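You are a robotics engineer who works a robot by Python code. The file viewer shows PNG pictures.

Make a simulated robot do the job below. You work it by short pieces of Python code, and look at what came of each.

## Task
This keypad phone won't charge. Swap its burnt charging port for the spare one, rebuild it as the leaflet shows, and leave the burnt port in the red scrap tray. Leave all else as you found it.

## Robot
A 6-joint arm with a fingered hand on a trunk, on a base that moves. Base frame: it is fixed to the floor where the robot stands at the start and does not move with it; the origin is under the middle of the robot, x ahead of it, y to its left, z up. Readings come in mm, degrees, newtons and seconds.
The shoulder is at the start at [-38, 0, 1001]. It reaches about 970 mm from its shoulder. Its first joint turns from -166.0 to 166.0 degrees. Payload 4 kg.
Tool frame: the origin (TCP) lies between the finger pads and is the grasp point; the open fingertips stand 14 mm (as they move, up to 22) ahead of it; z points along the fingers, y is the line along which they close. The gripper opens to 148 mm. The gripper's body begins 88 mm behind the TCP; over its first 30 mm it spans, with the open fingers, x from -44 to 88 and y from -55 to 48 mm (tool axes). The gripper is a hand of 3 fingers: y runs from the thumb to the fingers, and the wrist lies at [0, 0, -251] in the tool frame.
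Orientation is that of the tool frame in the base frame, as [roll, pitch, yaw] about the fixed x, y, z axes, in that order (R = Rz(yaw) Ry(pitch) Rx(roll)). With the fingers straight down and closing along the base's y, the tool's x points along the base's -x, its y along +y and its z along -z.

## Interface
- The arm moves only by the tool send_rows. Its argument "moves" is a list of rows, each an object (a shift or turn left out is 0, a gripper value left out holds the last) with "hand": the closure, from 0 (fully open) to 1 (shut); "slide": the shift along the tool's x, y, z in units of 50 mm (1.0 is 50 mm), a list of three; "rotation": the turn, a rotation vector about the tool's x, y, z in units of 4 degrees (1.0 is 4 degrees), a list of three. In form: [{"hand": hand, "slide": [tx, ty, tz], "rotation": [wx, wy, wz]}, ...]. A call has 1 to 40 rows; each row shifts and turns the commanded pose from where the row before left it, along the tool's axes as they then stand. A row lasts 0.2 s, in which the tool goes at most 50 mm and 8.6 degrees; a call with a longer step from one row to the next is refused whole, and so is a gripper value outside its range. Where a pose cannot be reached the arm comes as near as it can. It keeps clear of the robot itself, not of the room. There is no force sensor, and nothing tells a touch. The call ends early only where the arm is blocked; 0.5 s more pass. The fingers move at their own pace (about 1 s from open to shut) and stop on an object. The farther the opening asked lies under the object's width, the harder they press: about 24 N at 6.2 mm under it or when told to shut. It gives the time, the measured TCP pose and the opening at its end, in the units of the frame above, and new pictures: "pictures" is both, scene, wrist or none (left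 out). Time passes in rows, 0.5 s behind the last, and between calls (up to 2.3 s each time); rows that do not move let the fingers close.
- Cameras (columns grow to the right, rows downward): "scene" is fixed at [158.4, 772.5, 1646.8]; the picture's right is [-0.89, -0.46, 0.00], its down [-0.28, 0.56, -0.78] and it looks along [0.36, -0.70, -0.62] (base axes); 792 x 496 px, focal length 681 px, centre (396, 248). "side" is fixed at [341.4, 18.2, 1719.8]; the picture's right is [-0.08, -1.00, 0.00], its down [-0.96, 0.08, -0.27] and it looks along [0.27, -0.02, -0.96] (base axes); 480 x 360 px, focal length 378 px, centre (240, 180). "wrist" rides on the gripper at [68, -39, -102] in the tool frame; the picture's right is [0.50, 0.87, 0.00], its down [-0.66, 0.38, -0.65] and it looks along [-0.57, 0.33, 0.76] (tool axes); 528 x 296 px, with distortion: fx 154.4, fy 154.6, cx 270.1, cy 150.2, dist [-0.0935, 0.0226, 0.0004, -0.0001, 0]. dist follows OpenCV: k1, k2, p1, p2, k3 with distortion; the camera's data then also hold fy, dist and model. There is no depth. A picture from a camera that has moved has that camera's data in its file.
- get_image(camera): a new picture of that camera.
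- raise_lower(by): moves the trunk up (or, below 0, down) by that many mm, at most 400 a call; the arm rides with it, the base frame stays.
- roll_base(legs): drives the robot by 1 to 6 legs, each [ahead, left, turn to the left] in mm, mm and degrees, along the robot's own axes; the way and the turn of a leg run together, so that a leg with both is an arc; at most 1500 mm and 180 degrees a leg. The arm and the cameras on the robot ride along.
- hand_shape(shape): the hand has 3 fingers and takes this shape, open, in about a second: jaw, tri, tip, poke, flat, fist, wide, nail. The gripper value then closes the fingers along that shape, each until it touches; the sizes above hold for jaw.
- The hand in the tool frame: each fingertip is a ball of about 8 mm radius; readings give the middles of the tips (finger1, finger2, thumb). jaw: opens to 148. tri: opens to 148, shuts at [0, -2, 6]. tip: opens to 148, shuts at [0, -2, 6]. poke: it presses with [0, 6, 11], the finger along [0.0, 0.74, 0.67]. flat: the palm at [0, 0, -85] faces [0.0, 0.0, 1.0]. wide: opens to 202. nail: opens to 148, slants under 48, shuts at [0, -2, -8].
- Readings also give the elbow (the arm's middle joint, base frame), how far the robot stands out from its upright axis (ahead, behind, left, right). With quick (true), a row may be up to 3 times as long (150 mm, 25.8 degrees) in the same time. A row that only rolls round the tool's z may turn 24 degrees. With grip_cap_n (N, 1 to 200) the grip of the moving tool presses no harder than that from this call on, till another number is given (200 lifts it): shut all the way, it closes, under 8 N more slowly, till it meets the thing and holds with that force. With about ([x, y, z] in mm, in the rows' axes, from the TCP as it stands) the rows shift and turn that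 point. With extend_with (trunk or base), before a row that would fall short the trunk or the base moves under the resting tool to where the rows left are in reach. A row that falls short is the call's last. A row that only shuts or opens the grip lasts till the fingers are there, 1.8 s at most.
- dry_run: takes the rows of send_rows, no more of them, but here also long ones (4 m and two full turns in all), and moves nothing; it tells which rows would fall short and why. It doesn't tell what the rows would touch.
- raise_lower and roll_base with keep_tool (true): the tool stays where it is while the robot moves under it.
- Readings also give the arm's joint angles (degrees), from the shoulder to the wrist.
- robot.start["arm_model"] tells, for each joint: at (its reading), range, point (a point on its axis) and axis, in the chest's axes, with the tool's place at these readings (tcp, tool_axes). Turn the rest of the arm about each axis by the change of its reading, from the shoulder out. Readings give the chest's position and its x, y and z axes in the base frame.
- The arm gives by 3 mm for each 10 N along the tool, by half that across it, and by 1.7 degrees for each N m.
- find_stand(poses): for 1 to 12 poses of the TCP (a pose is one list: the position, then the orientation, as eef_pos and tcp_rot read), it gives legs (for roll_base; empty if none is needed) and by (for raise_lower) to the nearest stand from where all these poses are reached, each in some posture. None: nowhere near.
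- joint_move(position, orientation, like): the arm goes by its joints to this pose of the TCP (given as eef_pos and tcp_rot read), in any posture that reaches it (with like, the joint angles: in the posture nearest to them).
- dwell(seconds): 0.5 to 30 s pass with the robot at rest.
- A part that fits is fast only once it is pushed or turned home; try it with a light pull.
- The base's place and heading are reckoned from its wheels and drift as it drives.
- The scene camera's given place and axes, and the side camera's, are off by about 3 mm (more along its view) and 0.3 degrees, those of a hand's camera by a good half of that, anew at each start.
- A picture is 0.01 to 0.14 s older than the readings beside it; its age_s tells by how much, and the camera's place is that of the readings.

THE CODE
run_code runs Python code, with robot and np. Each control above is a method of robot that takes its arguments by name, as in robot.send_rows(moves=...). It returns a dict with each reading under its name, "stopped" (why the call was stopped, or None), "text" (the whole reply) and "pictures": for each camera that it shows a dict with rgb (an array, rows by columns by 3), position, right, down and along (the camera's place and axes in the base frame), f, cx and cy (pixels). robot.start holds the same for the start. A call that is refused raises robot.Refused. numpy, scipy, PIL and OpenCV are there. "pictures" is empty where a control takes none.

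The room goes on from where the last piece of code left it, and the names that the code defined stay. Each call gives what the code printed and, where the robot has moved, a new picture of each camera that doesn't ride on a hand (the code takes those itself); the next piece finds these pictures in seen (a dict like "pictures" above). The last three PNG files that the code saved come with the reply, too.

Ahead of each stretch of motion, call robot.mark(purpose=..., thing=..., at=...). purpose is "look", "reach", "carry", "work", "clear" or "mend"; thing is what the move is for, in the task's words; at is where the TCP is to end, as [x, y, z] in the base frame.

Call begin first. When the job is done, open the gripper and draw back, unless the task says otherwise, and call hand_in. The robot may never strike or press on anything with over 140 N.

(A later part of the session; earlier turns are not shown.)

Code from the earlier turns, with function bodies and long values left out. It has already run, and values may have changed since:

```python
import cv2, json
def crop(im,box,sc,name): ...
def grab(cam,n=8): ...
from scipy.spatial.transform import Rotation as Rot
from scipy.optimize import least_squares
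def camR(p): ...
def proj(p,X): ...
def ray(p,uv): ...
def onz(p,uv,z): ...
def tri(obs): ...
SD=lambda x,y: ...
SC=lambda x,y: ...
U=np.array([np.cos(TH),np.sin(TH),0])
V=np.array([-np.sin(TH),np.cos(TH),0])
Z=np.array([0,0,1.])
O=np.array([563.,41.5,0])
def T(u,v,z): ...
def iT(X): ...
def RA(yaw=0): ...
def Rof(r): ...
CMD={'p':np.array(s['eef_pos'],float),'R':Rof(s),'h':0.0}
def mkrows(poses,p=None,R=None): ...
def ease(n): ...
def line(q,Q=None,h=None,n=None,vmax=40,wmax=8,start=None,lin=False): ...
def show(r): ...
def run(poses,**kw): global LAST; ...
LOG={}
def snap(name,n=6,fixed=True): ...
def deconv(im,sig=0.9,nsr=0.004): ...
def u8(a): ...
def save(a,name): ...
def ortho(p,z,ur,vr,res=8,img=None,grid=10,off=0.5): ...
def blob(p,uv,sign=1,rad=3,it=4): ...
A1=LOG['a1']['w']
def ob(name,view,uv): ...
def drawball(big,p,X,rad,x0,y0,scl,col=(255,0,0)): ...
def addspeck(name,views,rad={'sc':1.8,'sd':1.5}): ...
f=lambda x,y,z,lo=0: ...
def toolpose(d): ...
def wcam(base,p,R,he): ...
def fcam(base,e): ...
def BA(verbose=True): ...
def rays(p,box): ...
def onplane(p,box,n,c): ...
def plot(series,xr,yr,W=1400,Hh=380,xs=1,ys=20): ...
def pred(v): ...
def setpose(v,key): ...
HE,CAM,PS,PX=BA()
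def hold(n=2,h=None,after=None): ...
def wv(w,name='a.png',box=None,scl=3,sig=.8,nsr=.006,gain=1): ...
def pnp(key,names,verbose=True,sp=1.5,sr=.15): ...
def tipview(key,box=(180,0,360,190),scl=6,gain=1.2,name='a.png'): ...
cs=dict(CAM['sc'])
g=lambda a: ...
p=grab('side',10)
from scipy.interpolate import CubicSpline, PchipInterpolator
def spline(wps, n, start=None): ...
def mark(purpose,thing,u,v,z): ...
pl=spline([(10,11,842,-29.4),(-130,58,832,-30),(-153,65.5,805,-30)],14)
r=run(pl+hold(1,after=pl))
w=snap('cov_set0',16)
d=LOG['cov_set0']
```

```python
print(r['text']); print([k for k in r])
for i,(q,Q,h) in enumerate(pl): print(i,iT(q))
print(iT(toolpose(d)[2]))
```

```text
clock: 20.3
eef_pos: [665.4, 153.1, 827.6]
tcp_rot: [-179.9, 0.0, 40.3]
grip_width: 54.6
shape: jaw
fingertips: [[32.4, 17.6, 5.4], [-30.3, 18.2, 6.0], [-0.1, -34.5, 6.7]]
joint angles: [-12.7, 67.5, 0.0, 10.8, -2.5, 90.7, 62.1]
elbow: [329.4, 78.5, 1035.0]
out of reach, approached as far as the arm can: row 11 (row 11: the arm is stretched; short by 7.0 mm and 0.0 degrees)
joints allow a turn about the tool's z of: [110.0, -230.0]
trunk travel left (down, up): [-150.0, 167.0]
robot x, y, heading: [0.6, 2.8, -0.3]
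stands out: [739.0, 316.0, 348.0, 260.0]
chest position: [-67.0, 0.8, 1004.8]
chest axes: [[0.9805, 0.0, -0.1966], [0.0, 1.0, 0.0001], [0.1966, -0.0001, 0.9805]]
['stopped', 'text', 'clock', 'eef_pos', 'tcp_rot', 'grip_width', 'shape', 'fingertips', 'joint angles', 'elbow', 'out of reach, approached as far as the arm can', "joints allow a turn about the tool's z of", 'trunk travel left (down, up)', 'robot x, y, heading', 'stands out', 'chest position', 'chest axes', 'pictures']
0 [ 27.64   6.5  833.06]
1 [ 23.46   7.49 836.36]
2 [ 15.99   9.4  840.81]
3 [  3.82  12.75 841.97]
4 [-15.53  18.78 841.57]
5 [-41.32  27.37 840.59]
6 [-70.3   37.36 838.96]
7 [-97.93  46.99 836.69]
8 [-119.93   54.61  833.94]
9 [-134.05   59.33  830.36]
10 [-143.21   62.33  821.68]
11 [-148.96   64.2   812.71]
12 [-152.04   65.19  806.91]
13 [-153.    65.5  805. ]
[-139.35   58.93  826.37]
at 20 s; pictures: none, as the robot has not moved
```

```python
t=robot.dry_run(moves=[{'slide':[0,0,0]}]);print(t['text'])
print([np.round(np.array(r['eef_pos'])+Rof(r)@np.array(x),1) for x in r['fingertips']])
CMD['p']=T(-139.35,59.1,827.0)
for tgt,yaw in (((-153,65.5,798),-30),((-140,63,798),-30),((30,104,798),-30),((122,92,785),-30)):
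    print(tgt,robot.dry_run(moves=mkrows(line(T(*tgt),RA(yaw),n=3)))['text'])
e=lambda tgt,yaw:[float(x) for x in list(T(*tgt))+list(Rot.from_matrix(RA(yaw)).as_euler('xyz',degrees=True))]
print(robot.find_stand(poses=[e((-153,65.5,798),-30),e((-153,65.5,840),-30),e((29,6,815),-30),e((122,92,785),0)])['text'])
```

```text
every row is in reach
fingertips at the last pose, as now bent (base frame): [[702.0, 159.0, 821.0], [655.0, 119.0, 821.0], [644.0, 179.0, 821.0]]
[array([701.5, 160.6, 822.2]), array([654.1, 119.6, 821.6]), array([643. , 179.4, 821. ])]
(-153, 65.5, 798) would fall short: row 1, 2, 3 (row 1: the arm is stretched; short by 5.0 mm and 0.0 degrees; the last pose is in reach with the trunk moved by 150.0 mm; with extend_with the robot looks for a place from which the rows are in reach)
fingertips at the last pose, as now bent (base frame): [[713.0, 170.0, 792.0], [666.0, 130.0, 792.0], [654.0, 190.0, 792.0]]
(-140, 63, 798) every row is in reach
fingertips at the last pose, as now bent (base frame): [[706.0, 159.0, 792.0], [659.0, 118.0, 792.0], [648.0, 178.0, 792.0]]
(30, 104, 798) every row is in reach
fingertips at the last pose, as now bent (base frame): [[688.0, -15.0, 792.0], [641.0, -56.0, 792.0], [629.0, 4.0, 792.0]]
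(122, 92, 785) every row is in reach
fingertips at the last pose, as now bent (base frame): [[646.0, -98.0, 779.0], [599.0, -138.0, 779.0], [588.0, -78.0, 779.0]]
legs: [[150.0, 75.0, 0.0]]
by: 0.0
at 20 s; pictures: scene, side
```

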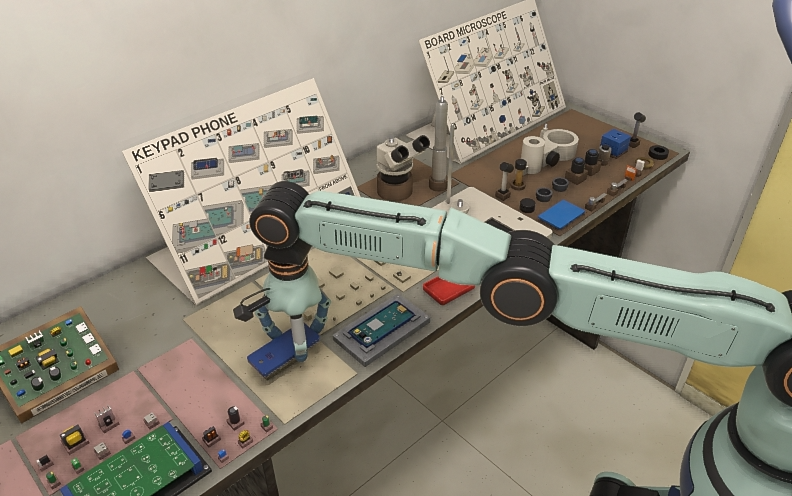

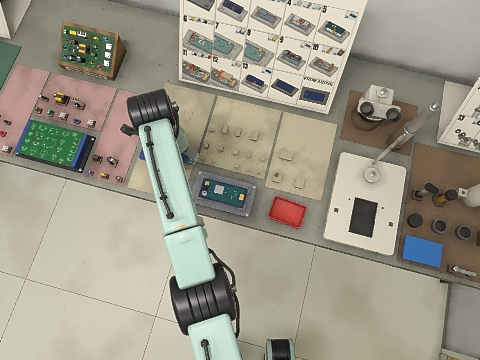

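```python
import re
def drytips(rows):
    t=robot.dry_run(moves=rows)['text']; return np.array(json.loads(t.split('(base frame):')[1].strip().split('\n')[0])),t
def cmdtips(n=8):
    acc=[]
    for k in range(n):
        dl=np.ones(3)*((k+.5)/n-.5); tp,_=drytips([{'slide':[float(x) for x in CMD['R'].T@dl/50]}]); acc.append(tp-dl)
    return np.mean(acc,0)
ct=cmdtips(); print(iT(ct)); print((ct-CMD['p'])@CMD['R'])
tips=np.mean([LOG[k]['r']['fingertips'] for k in ('cov_g3','cov_up2','cov_set0')],0)
CMD['p']=CMD['p']+(ct-(CMD['p']+tips@CMD['R'].T)).mean(0); print(iT(CMD['p']))
_run=run
def run(poses,**kw):
    t=robot.dry_run(moves=mkrows(poses))['text']
    assert t.startswith('every row'),t
    r=_run(poses,**kw)
    if 'out of reach' in r['text'] or 'blocked' in r['text']: print('!!!',r['text'])
    return r
mark('carry','back cover with frame',-138,62,798)
pl=line(T(-138,62,801),RA(-30),n=5); r=run(pl+hold(1,after=pl))
w=snap('cov_set1',12);d=LOG['cov_set1']
def diffview(k1,k2,box,scl=5,name='b.png'):
    a=LOG[k1]['w']['avg'];b=LOG[k2]['w']['avg'];b=b*a.mean()/b.mean()
    o=np.dstack([deconv(a,.8).mean(2),deconv(b,.8).mean(2),deconv(b,.8).mean(2)])[box[1]:box[3],box[0]:box[2]]*1.3
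    o=cv2.resize(o,None,fx=scl,fy=scl,interpolation=cv2.INTER_LANCZOS4)
    if name: save(o,name)
    return o
diffview('cov_set0','cov_set1',(180,0,360,190)); crop(d['sc']['rgb'],(235,310,345,395),12,'c.png')
```

```text
[[-157.68   92.15  820.75]
 [-104.01   61.16  820.75]
 [-156.57   30.22  820.75]]
[[ 32.4   19.46   6.25]
 [-29.57  19.46   6.25]
 [  0.47 -33.62   6.25]]
[-139.28   60.3   826.39]
t 21.7 T [-138.24   62.33  801.1 ] err [-0.24  0.33  0.1 ] rot err [-0.09  0.05 -0.2 ] w 54.4 tips [[32.4, 17.6, 5.4], [-30.3, 18.2, 6.0], [0.1, -33.9, 6.3]] stop None
at 22 s; pictures: scene, side, b.png, c.png
```

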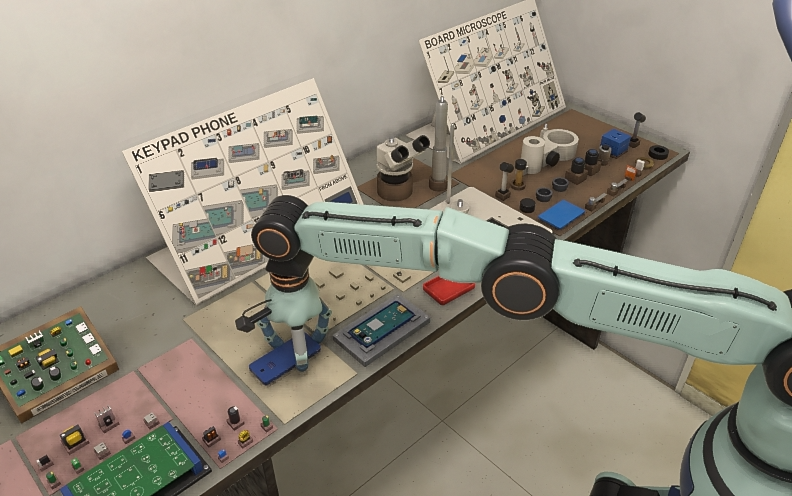

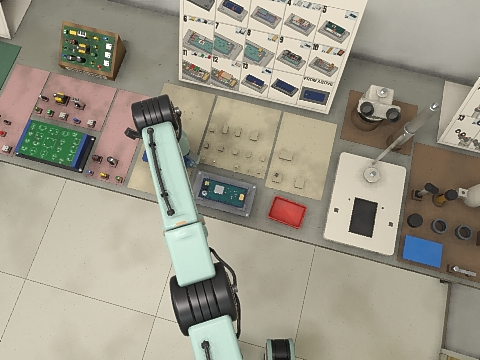

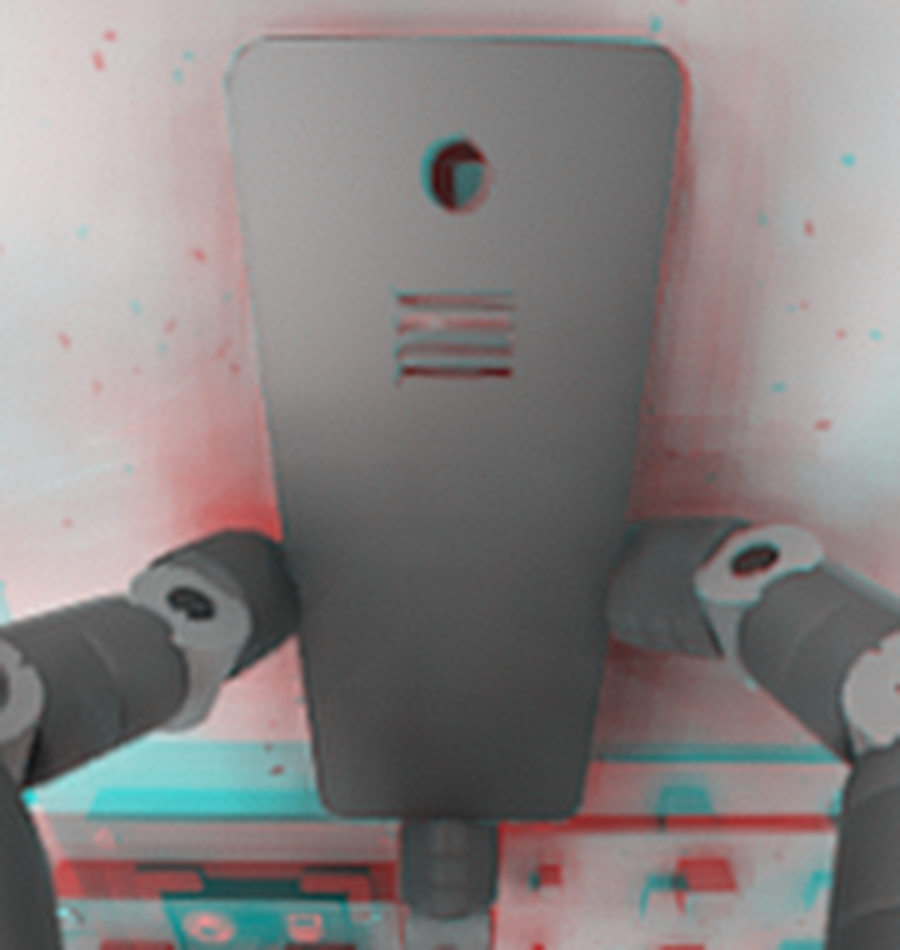

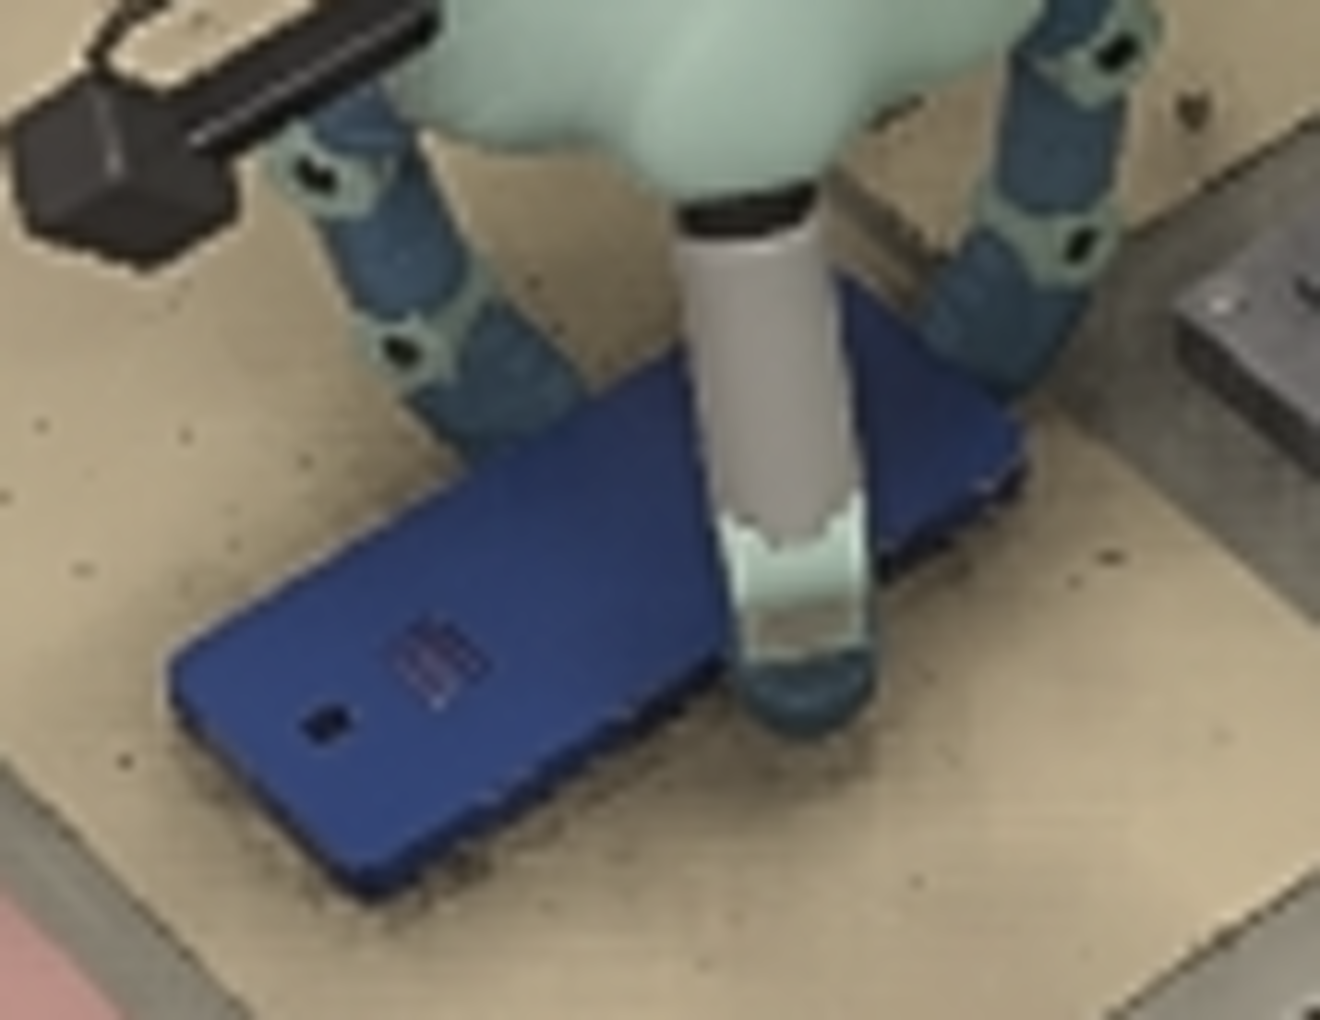

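```python
from scipy import ndimage as ndi
def hp(img,s1=0.0,s2=3.0):
    g=np.log(np.asarray(img,np.float32)+12)
    a=cv2.GaussianBlur(g,(0,0),s1) if s1 else g
    return a-cv2.GaussianBlur(g,(0,0),s2)
def samp(im,uv):
    return np.stack([ndi.map_coordinates(im[...,k],[uv[:,1]-.5,uv[:,0]-.5],order=1,mode='nearest') for k in range(im.shape[2])],-1)
def gridpts(ur,vr,z,st=1.0):
    uu,vv=np.meshgrid(np.arange(ur[0],ur[1],st),np.arange(vr[0],vr[1],st)); return O+uu.reshape(-1,1)*U+vv.reshape(-1,1)*V+z*Z
def move(X,e,c):
    return (X-c)@Rot.from_rotvec(e[3]*U+e[4]*V+e[5]*Z,degrees=True).as_matrix().T+c+e[0]*U+e[1]*V+e[2]*Z
def align(c1,c2,X,sig=(3,3,3,.2,.2,.5),cen=None,e0=None,levels=(2,1,0.5),X2=None):
    """rigid motion e (u,v,z,rot) of the points X as seen in c2 against their look in c1"""
    X2=X if X2 is None else X2
    cen=X2.mean(0) if cen is None else cen; e=np.zeros(6) if e0 is None else np.array(e0,float); sig=np.array(sig,float)
    q1=proj(c1,X);q2=proj(c2,X2)
    ins=lambda q,c:(q[:,0]>3)&(q[:,0]<c['avg'].shape[1]-3)&(q[:,1]>3)&(q[:,1]<c['avg'].shape[0]-3)
    m=ins(q1,c1)&ins(q2,c2);X2=X2[m];q1=q1[m]
    for s1 in levels:
        a=samp(hp(c1['avg'],s1,s1*2+2.5),q1);B=hp(c2['avg'],s1,s1*2+2.5);k=1/(0.03*np.sqrt(6))
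        f=lambda e:np.r_[((samp(B,proj(c2,move(X2,e,cen)))-a)*k).ravel(),(e-(0 if e0 is None else np.array(e0)))/sig]
        def jac(e):
            f0=f(e);return np.stack([(f(e+np.eye(6)[i]*h)-f(e-np.eye(6)[i]*h))/(2*h) for i,h in enumerate([.15,.15,.15,.1,.1,.1])],1)
        so=least_squares(f,e,jac=jac,loss='soft_l1',max_nfev=20);e=so.x
    b=samp(B,proj(c2,move(X2,e,cen)));ncc=np.corrcoef(a.ravel(),b.ravel())[0,1]
    return e,round(float(ncc),3),np.sqrt(np.diag(np.linalg.inv(so.jac.T@so.jac)))
def ccam(key): d=LOG[key];return wcam(d['w'],d['cmd']['p'],d['cmd']['R'],HE)
pl=line(T(-138,62,797.8),n=3); r=run(pl+hold(1,after=pl))
w=snap('cov_set2',12);d=LOG['cov_set2']
c1,c2=ccam('cov_set1'),ccam('cov_set2')
Xm=np.vstack([gridpts((-235,-185),(5,25),784.3),gridpts((-235,-185),(105,200),784.3)])
print('mat',align(c1,c2,Xm,cen=CMD['p']))
Xc=gridpts((-226,-180),(33,92),799.5)
print('cover',align(c1,c2,Xc,sig=(3,3,3,1,1,1)))
diffview('cov_set1','cov_set2',(180,0,360,190))
```

```text
t 22.7 T [-137.84   61.2   801.2 ] err [ 0.16 -0.8   3.4 ] rot err [-0.04  0.14 -0.2 ] w 54.4 tips [[32.4, 17.6, 5.4], [-30.3, 18.2, 6.0], [0.1, -33.9, 6.3]] stop None
mat (array([ 0.08, -0.14, -2.21, -0.03, -0.01, -0.01]), 0.973, array([0.11, 0.16, 0.31, 0.16, 0.19, 0.08]))
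cover (array([ 0.08,  0.16, -2.39, -0.31,  0.24, -0.11]), 0.96, array([0.02, 0.03, 0.11, 0.39, 0.43, 0.1 ]))
at 23 s; pictures: scene, side, b.png
```

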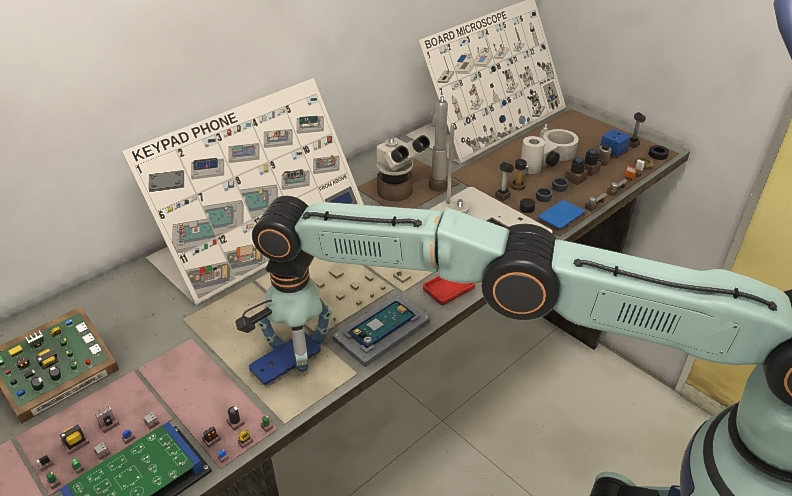

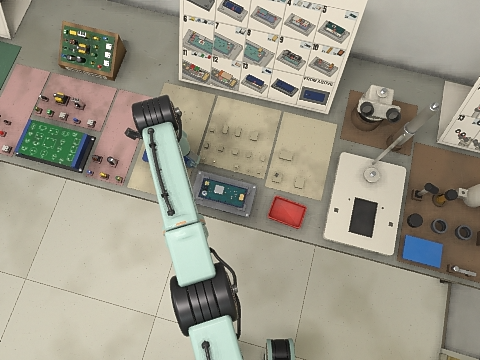

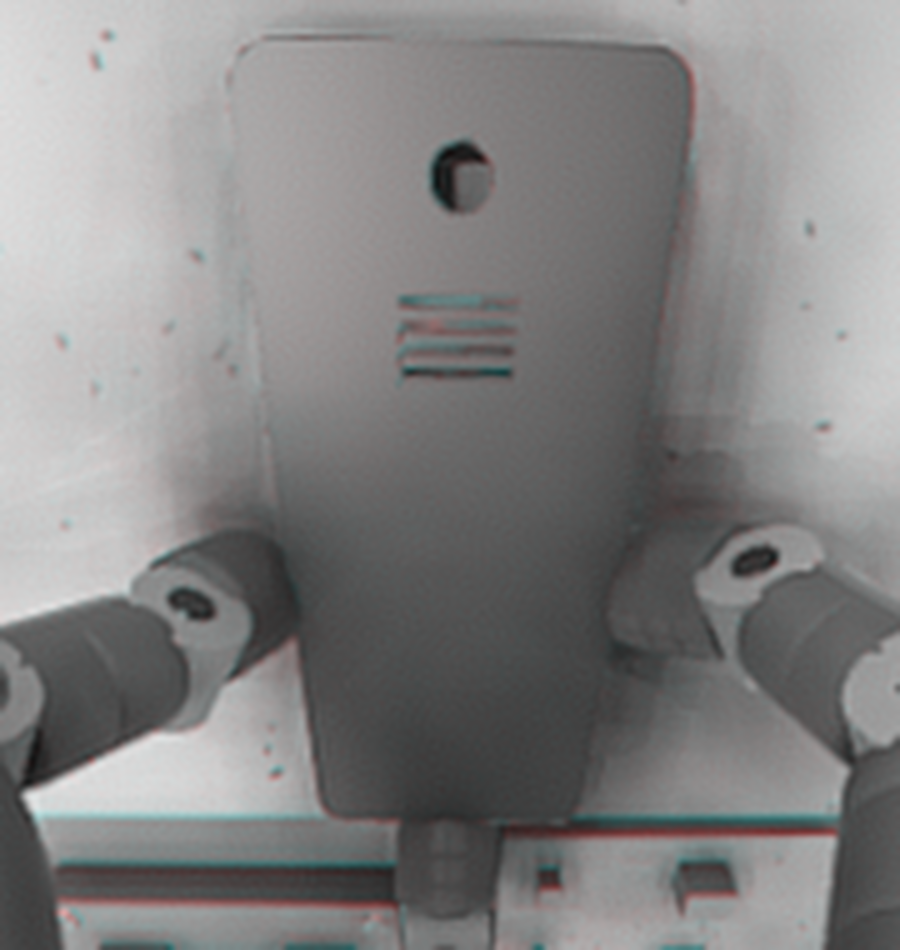

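```python
mark('clear','back cover with frame',-128,56,835)
pl=[(T(-138,62,800.5),RA(-30),None),(T(-138,62,800.5),RA(-30),0.5)]
pl+=spline([(-136,60.5,818,-30),(-122,53,838,-30)],5,start=pl[-1])
r=run(pl+hold(1,after=pl))
w=snap('cov_left',20);d=LOG['cov_left'];d['sc']=grab('scene',12);d['sd']=grab('side',12)
ct=cmdtips();print((ct-CMD['p'])@CMD['R'], ((ct-CMD['p'])@CMD['R']).mean(0))
wv(w,'a.png')
def fc(key,cam='sc'):
    c=dict(CAM[cam]);c['avg']=LOG[key][cam]['avg'];return c
save(np.vstack([ortho(fc('cov_left'),804,(-70,75),(-28,42),9),ortho(fc('cov_left','sd'),804,(-70,75),(-28,42),9)]),'b.png')
crop(d['sc']['rgb'],(372,292,422,330),24,'c.png')
```

```text
t 25.3 T [-123.27   53.63  837.2 ] err [-1.27  0.63 -0.8 ] rot err [-0.04  0.14 -0.2 ] w 73.9 tips [[38.8, 22.9, 6.6], [-38.5, 23.5, 6.8], [0.1, -45.8, 6.3]] stop None
[[ 38.81  23.37   5.5 ]
 [-39.21  23.3    5.5 ]
 [ -0.23 -44.67   5.5 ]] [-0.21  0.67  5.5 ]
at 25 s; pictures: scene, side, a.png, b.png, c.png
```

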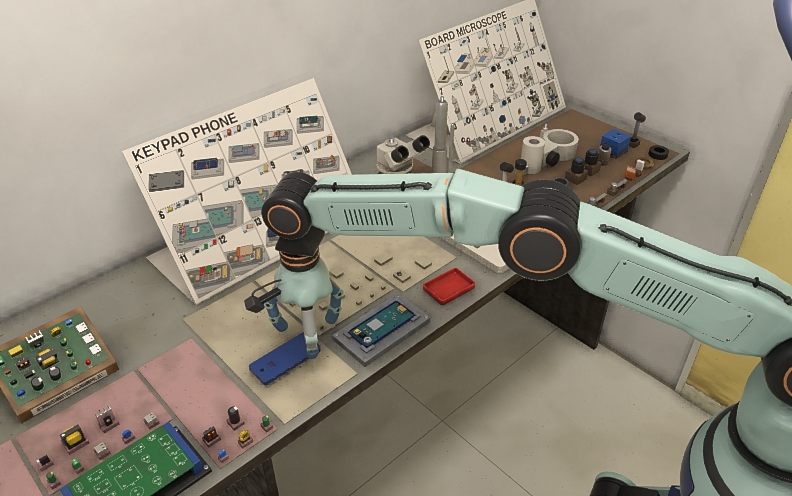

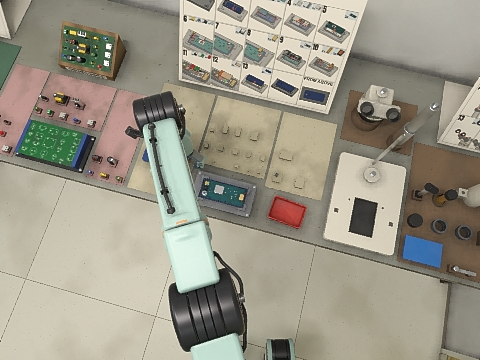

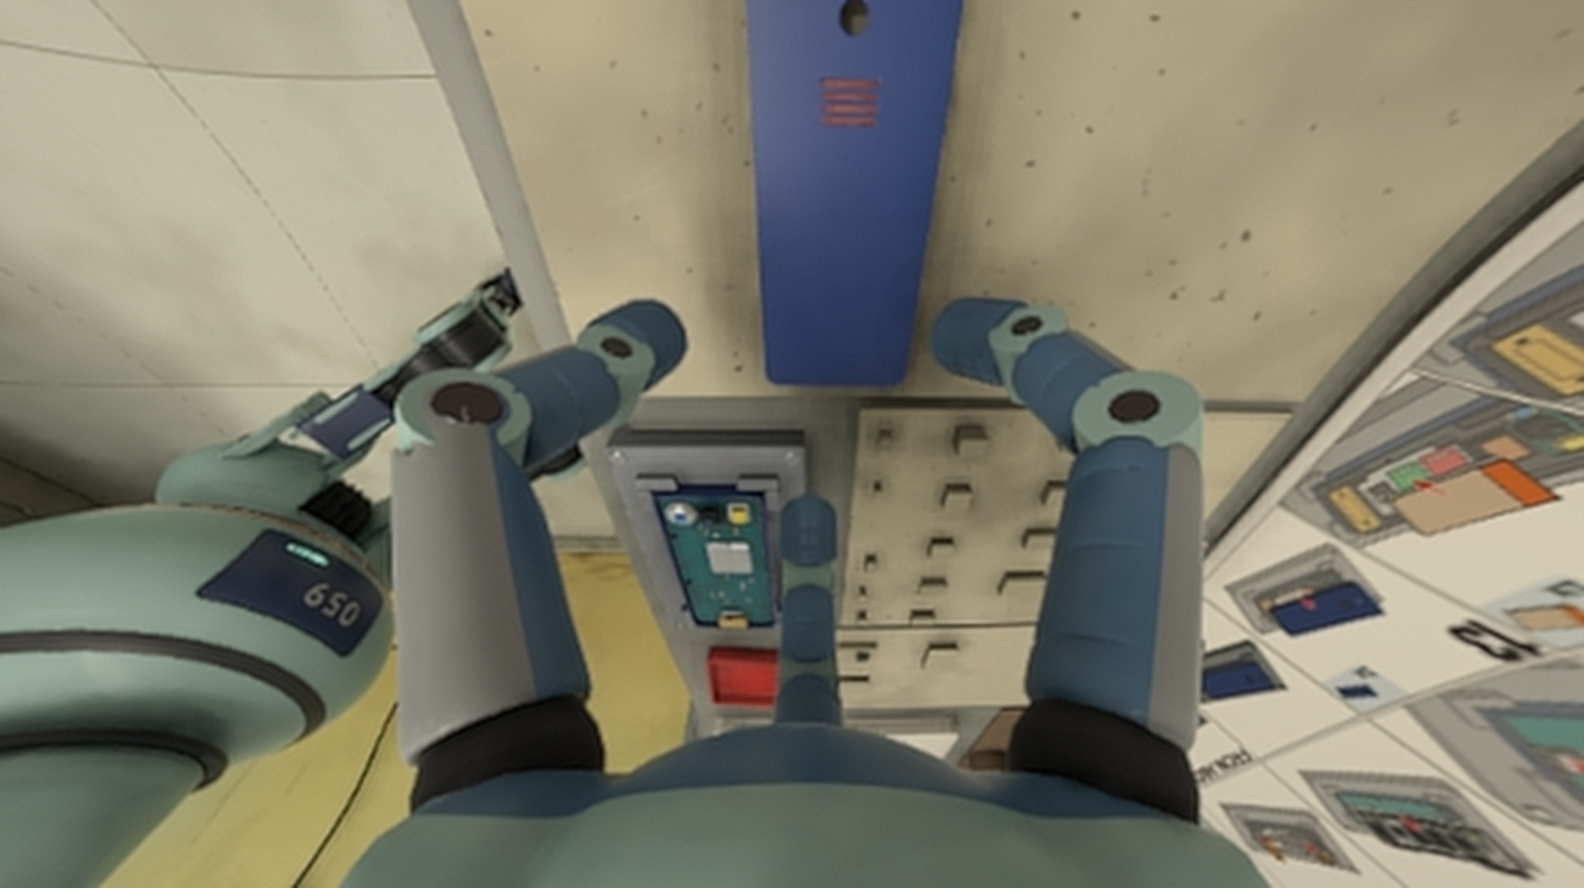

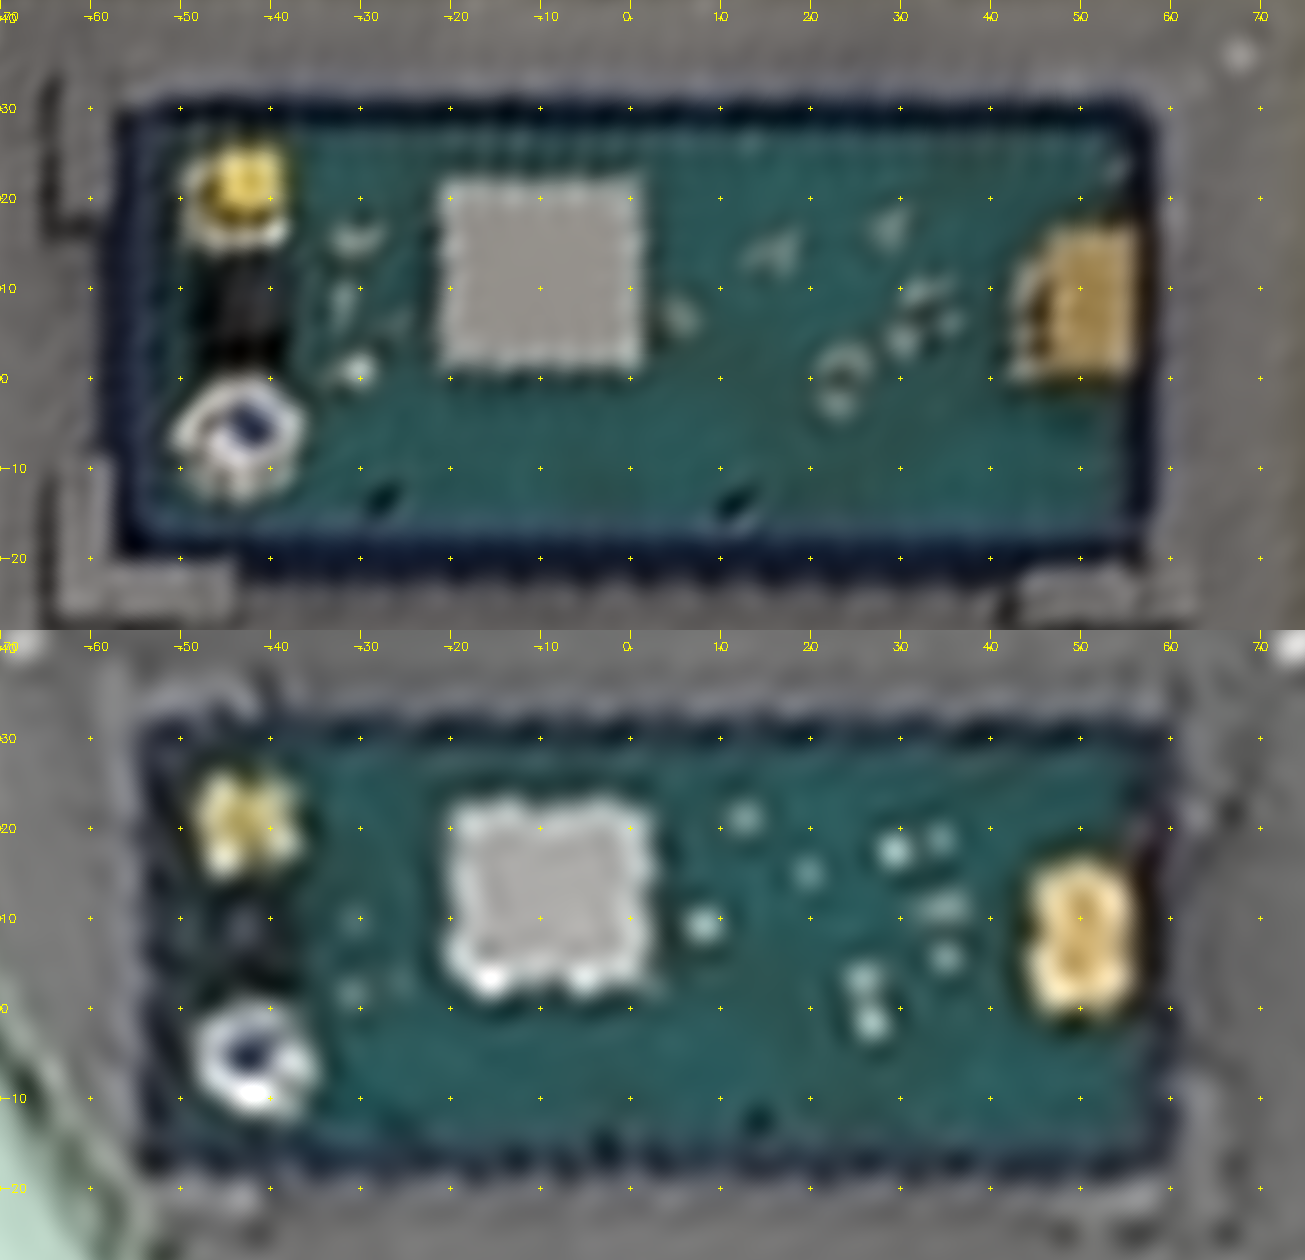

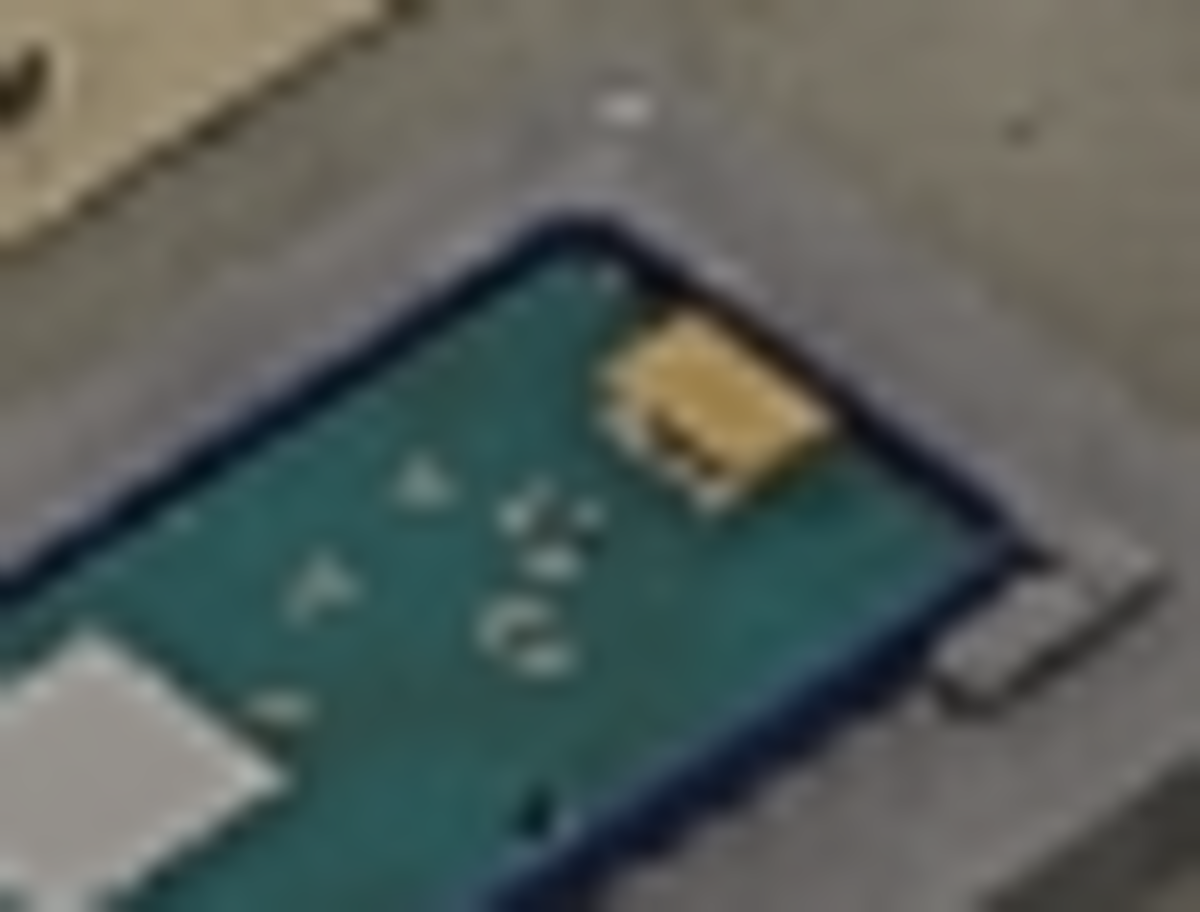

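```python
CMD['p']=CMD['p']+CMD['R']@np.array([-0.2,0.67,-0.5])
mark('reach','brass bracket over the charging port',50,7.3,830)
r=robot.hand_shape(shape='nail');LAST=r;CMD['h']=0.;show(r)
pl=spline([(-40,22,848,-30,0.4),(44,7.3,832,-30,0.72)],11)
r=run(pl+hold(2,after=pl))
w=snap('n1',24);d=LOG['n1']
ct=cmdtips();print((ct-CMD['p'])@CMD['R'], ((ct-CMD['p'])@CMD['R']).mean(0))
tipview('n1',(190,20,350,200),7); crop(d['sc']['rgb'],(345,255,445,345),12,'c.png')
```

```text
t 26.2 T [-123.27   53.63  836.8 ] err [-1.78  0.15 -1.7 ] rot err [-0.09  0.05 -0.2 ] w 143.0 tips [[70.2, 39.5, 6.2], [-70.1, 40.6, 6.1], [0.6, -82.0, 5.9]] stop None
t 29.2 T [ 44.86   6.34 832.2 ] err [ 0.86 -0.96  0.2 ] rot err [-0.09  0.05 -0.2 ] w 40.2 tips [[24.3, 13.7, -8.6], [-23.6, 14.2, -8.3], [0.5, -29.4, -7.3]] stop None
[[ 23.85  13.74  -9.  ]
 [-24.12  13.7   -9.  ]
 [ -0.19 -30.29  -8.  ]] [-0.16 -0.95 -8.67]
at 29 s; pictures: scene, side, a.png, c.png
```

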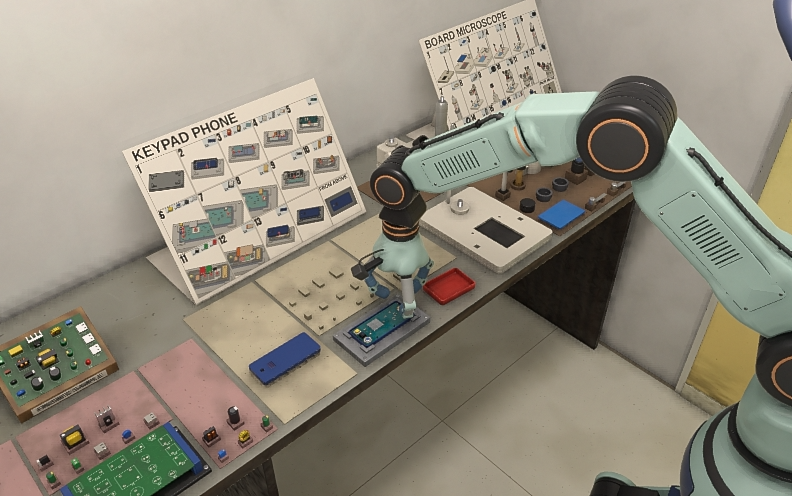

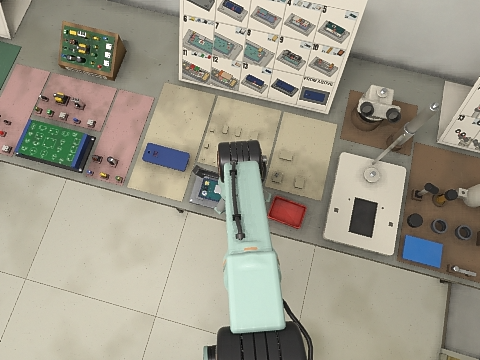

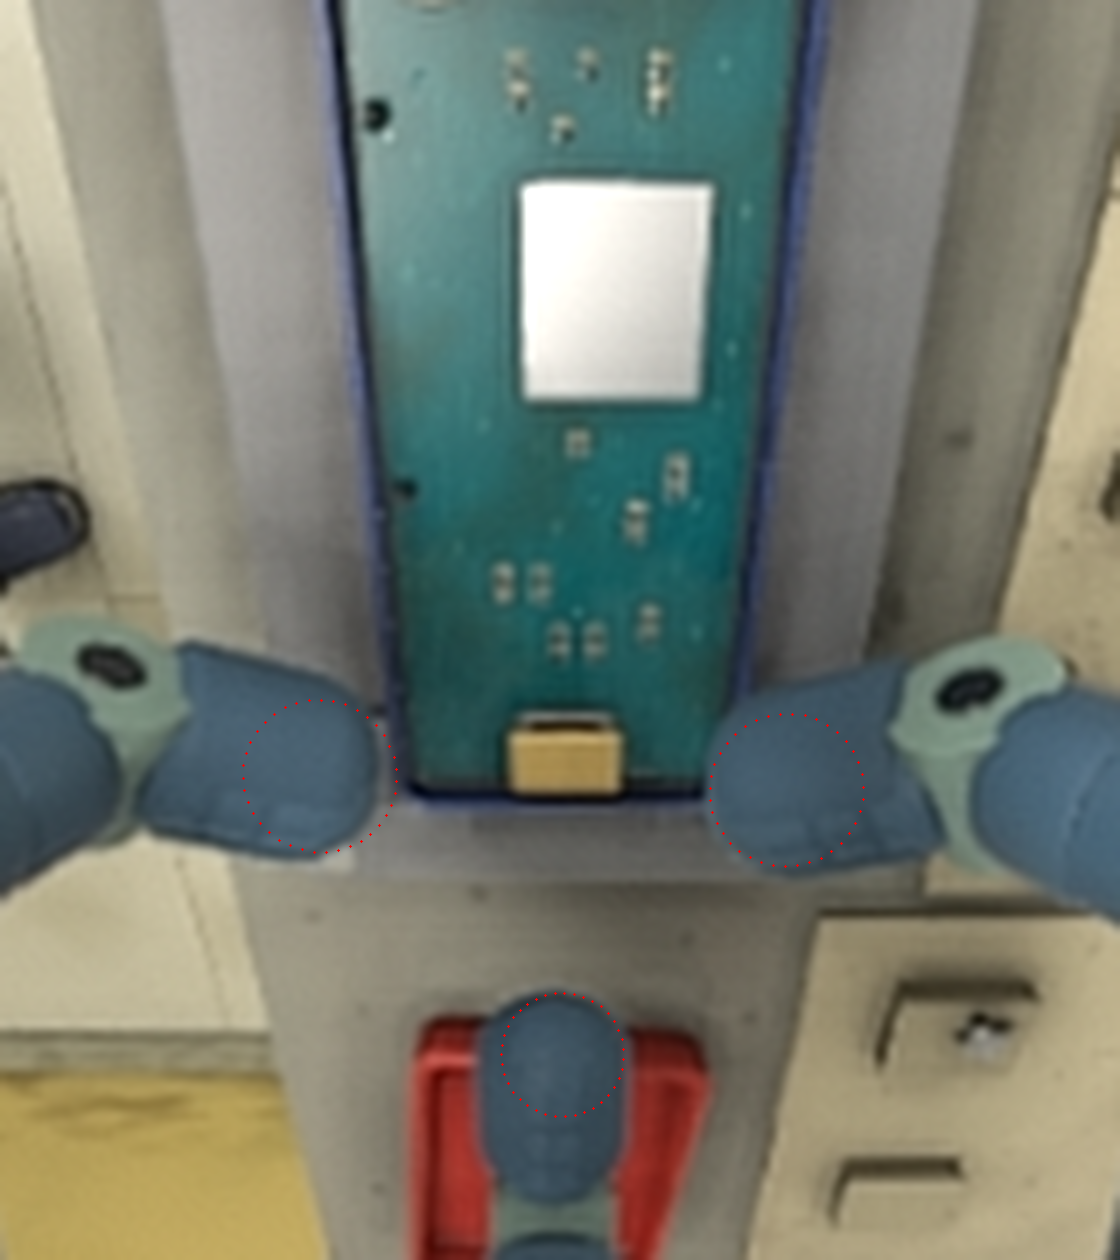

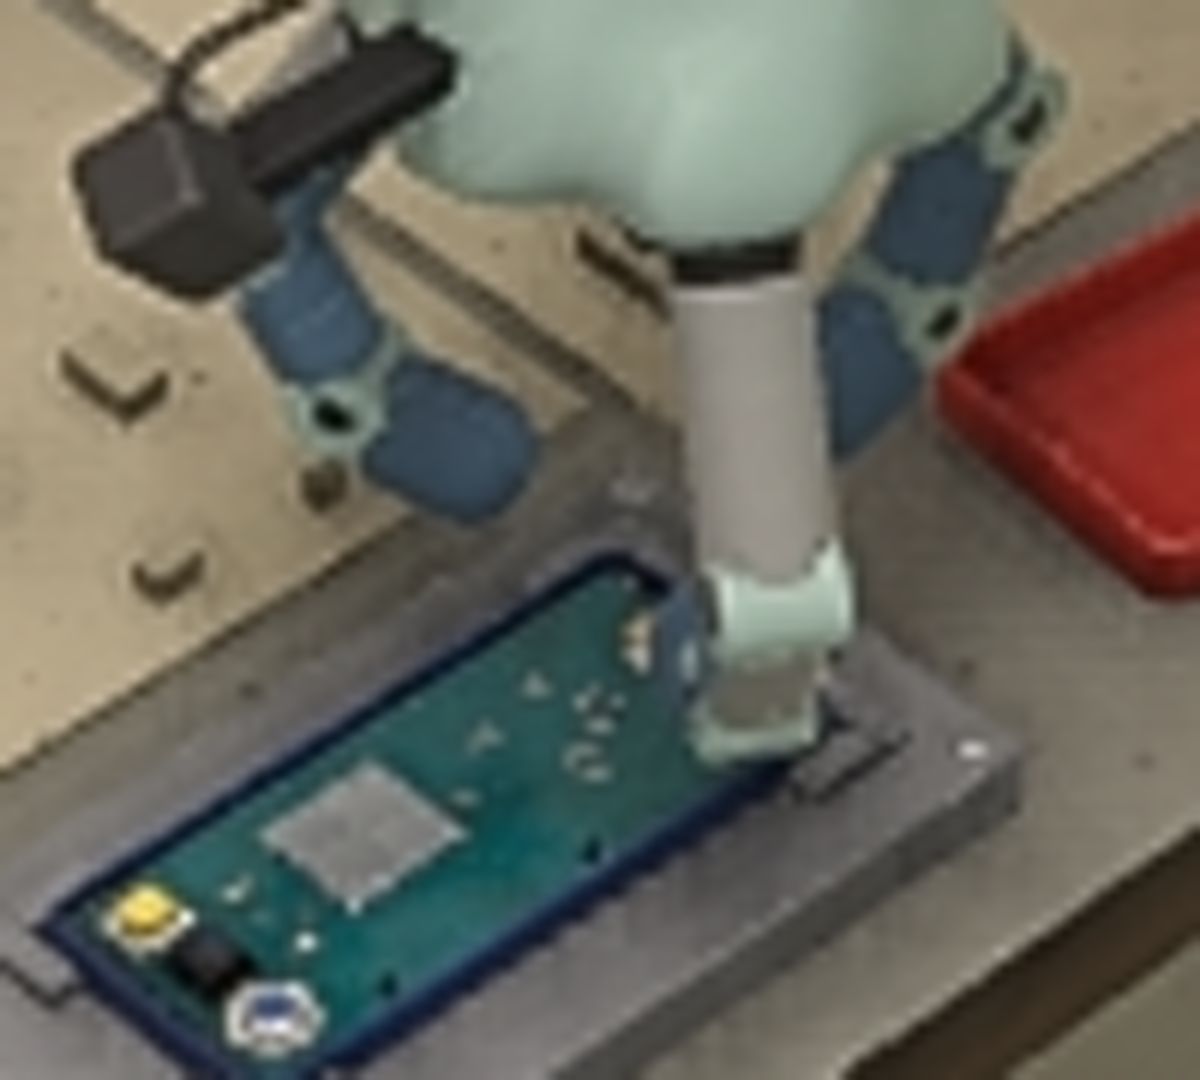

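```python
CMD['p']=CMD['p']+CMD['R']@np.array([-0.16,-0.29,0]);LOG['n1']['cmd']=dict(CMD)
LOG['n1']['w']=w=grab('wrist',60);LOG['n1']['sc']=grab('scene',8)
c=ccam('n1');D=deconv(w['avg'],.8,.003)
save(ortho(c,802,(-65,70),(-25,40),10,D),'a.png')
wv(w,'b.png',(250,110,292,142),30,nsr=.003)
cl=ccam('cov_left');wv(LOG['cov_left']['w'],'c.png',(205,140,275,220),14)
```

```text
at 29 s; pictures: a.png, b.png, c.png
```

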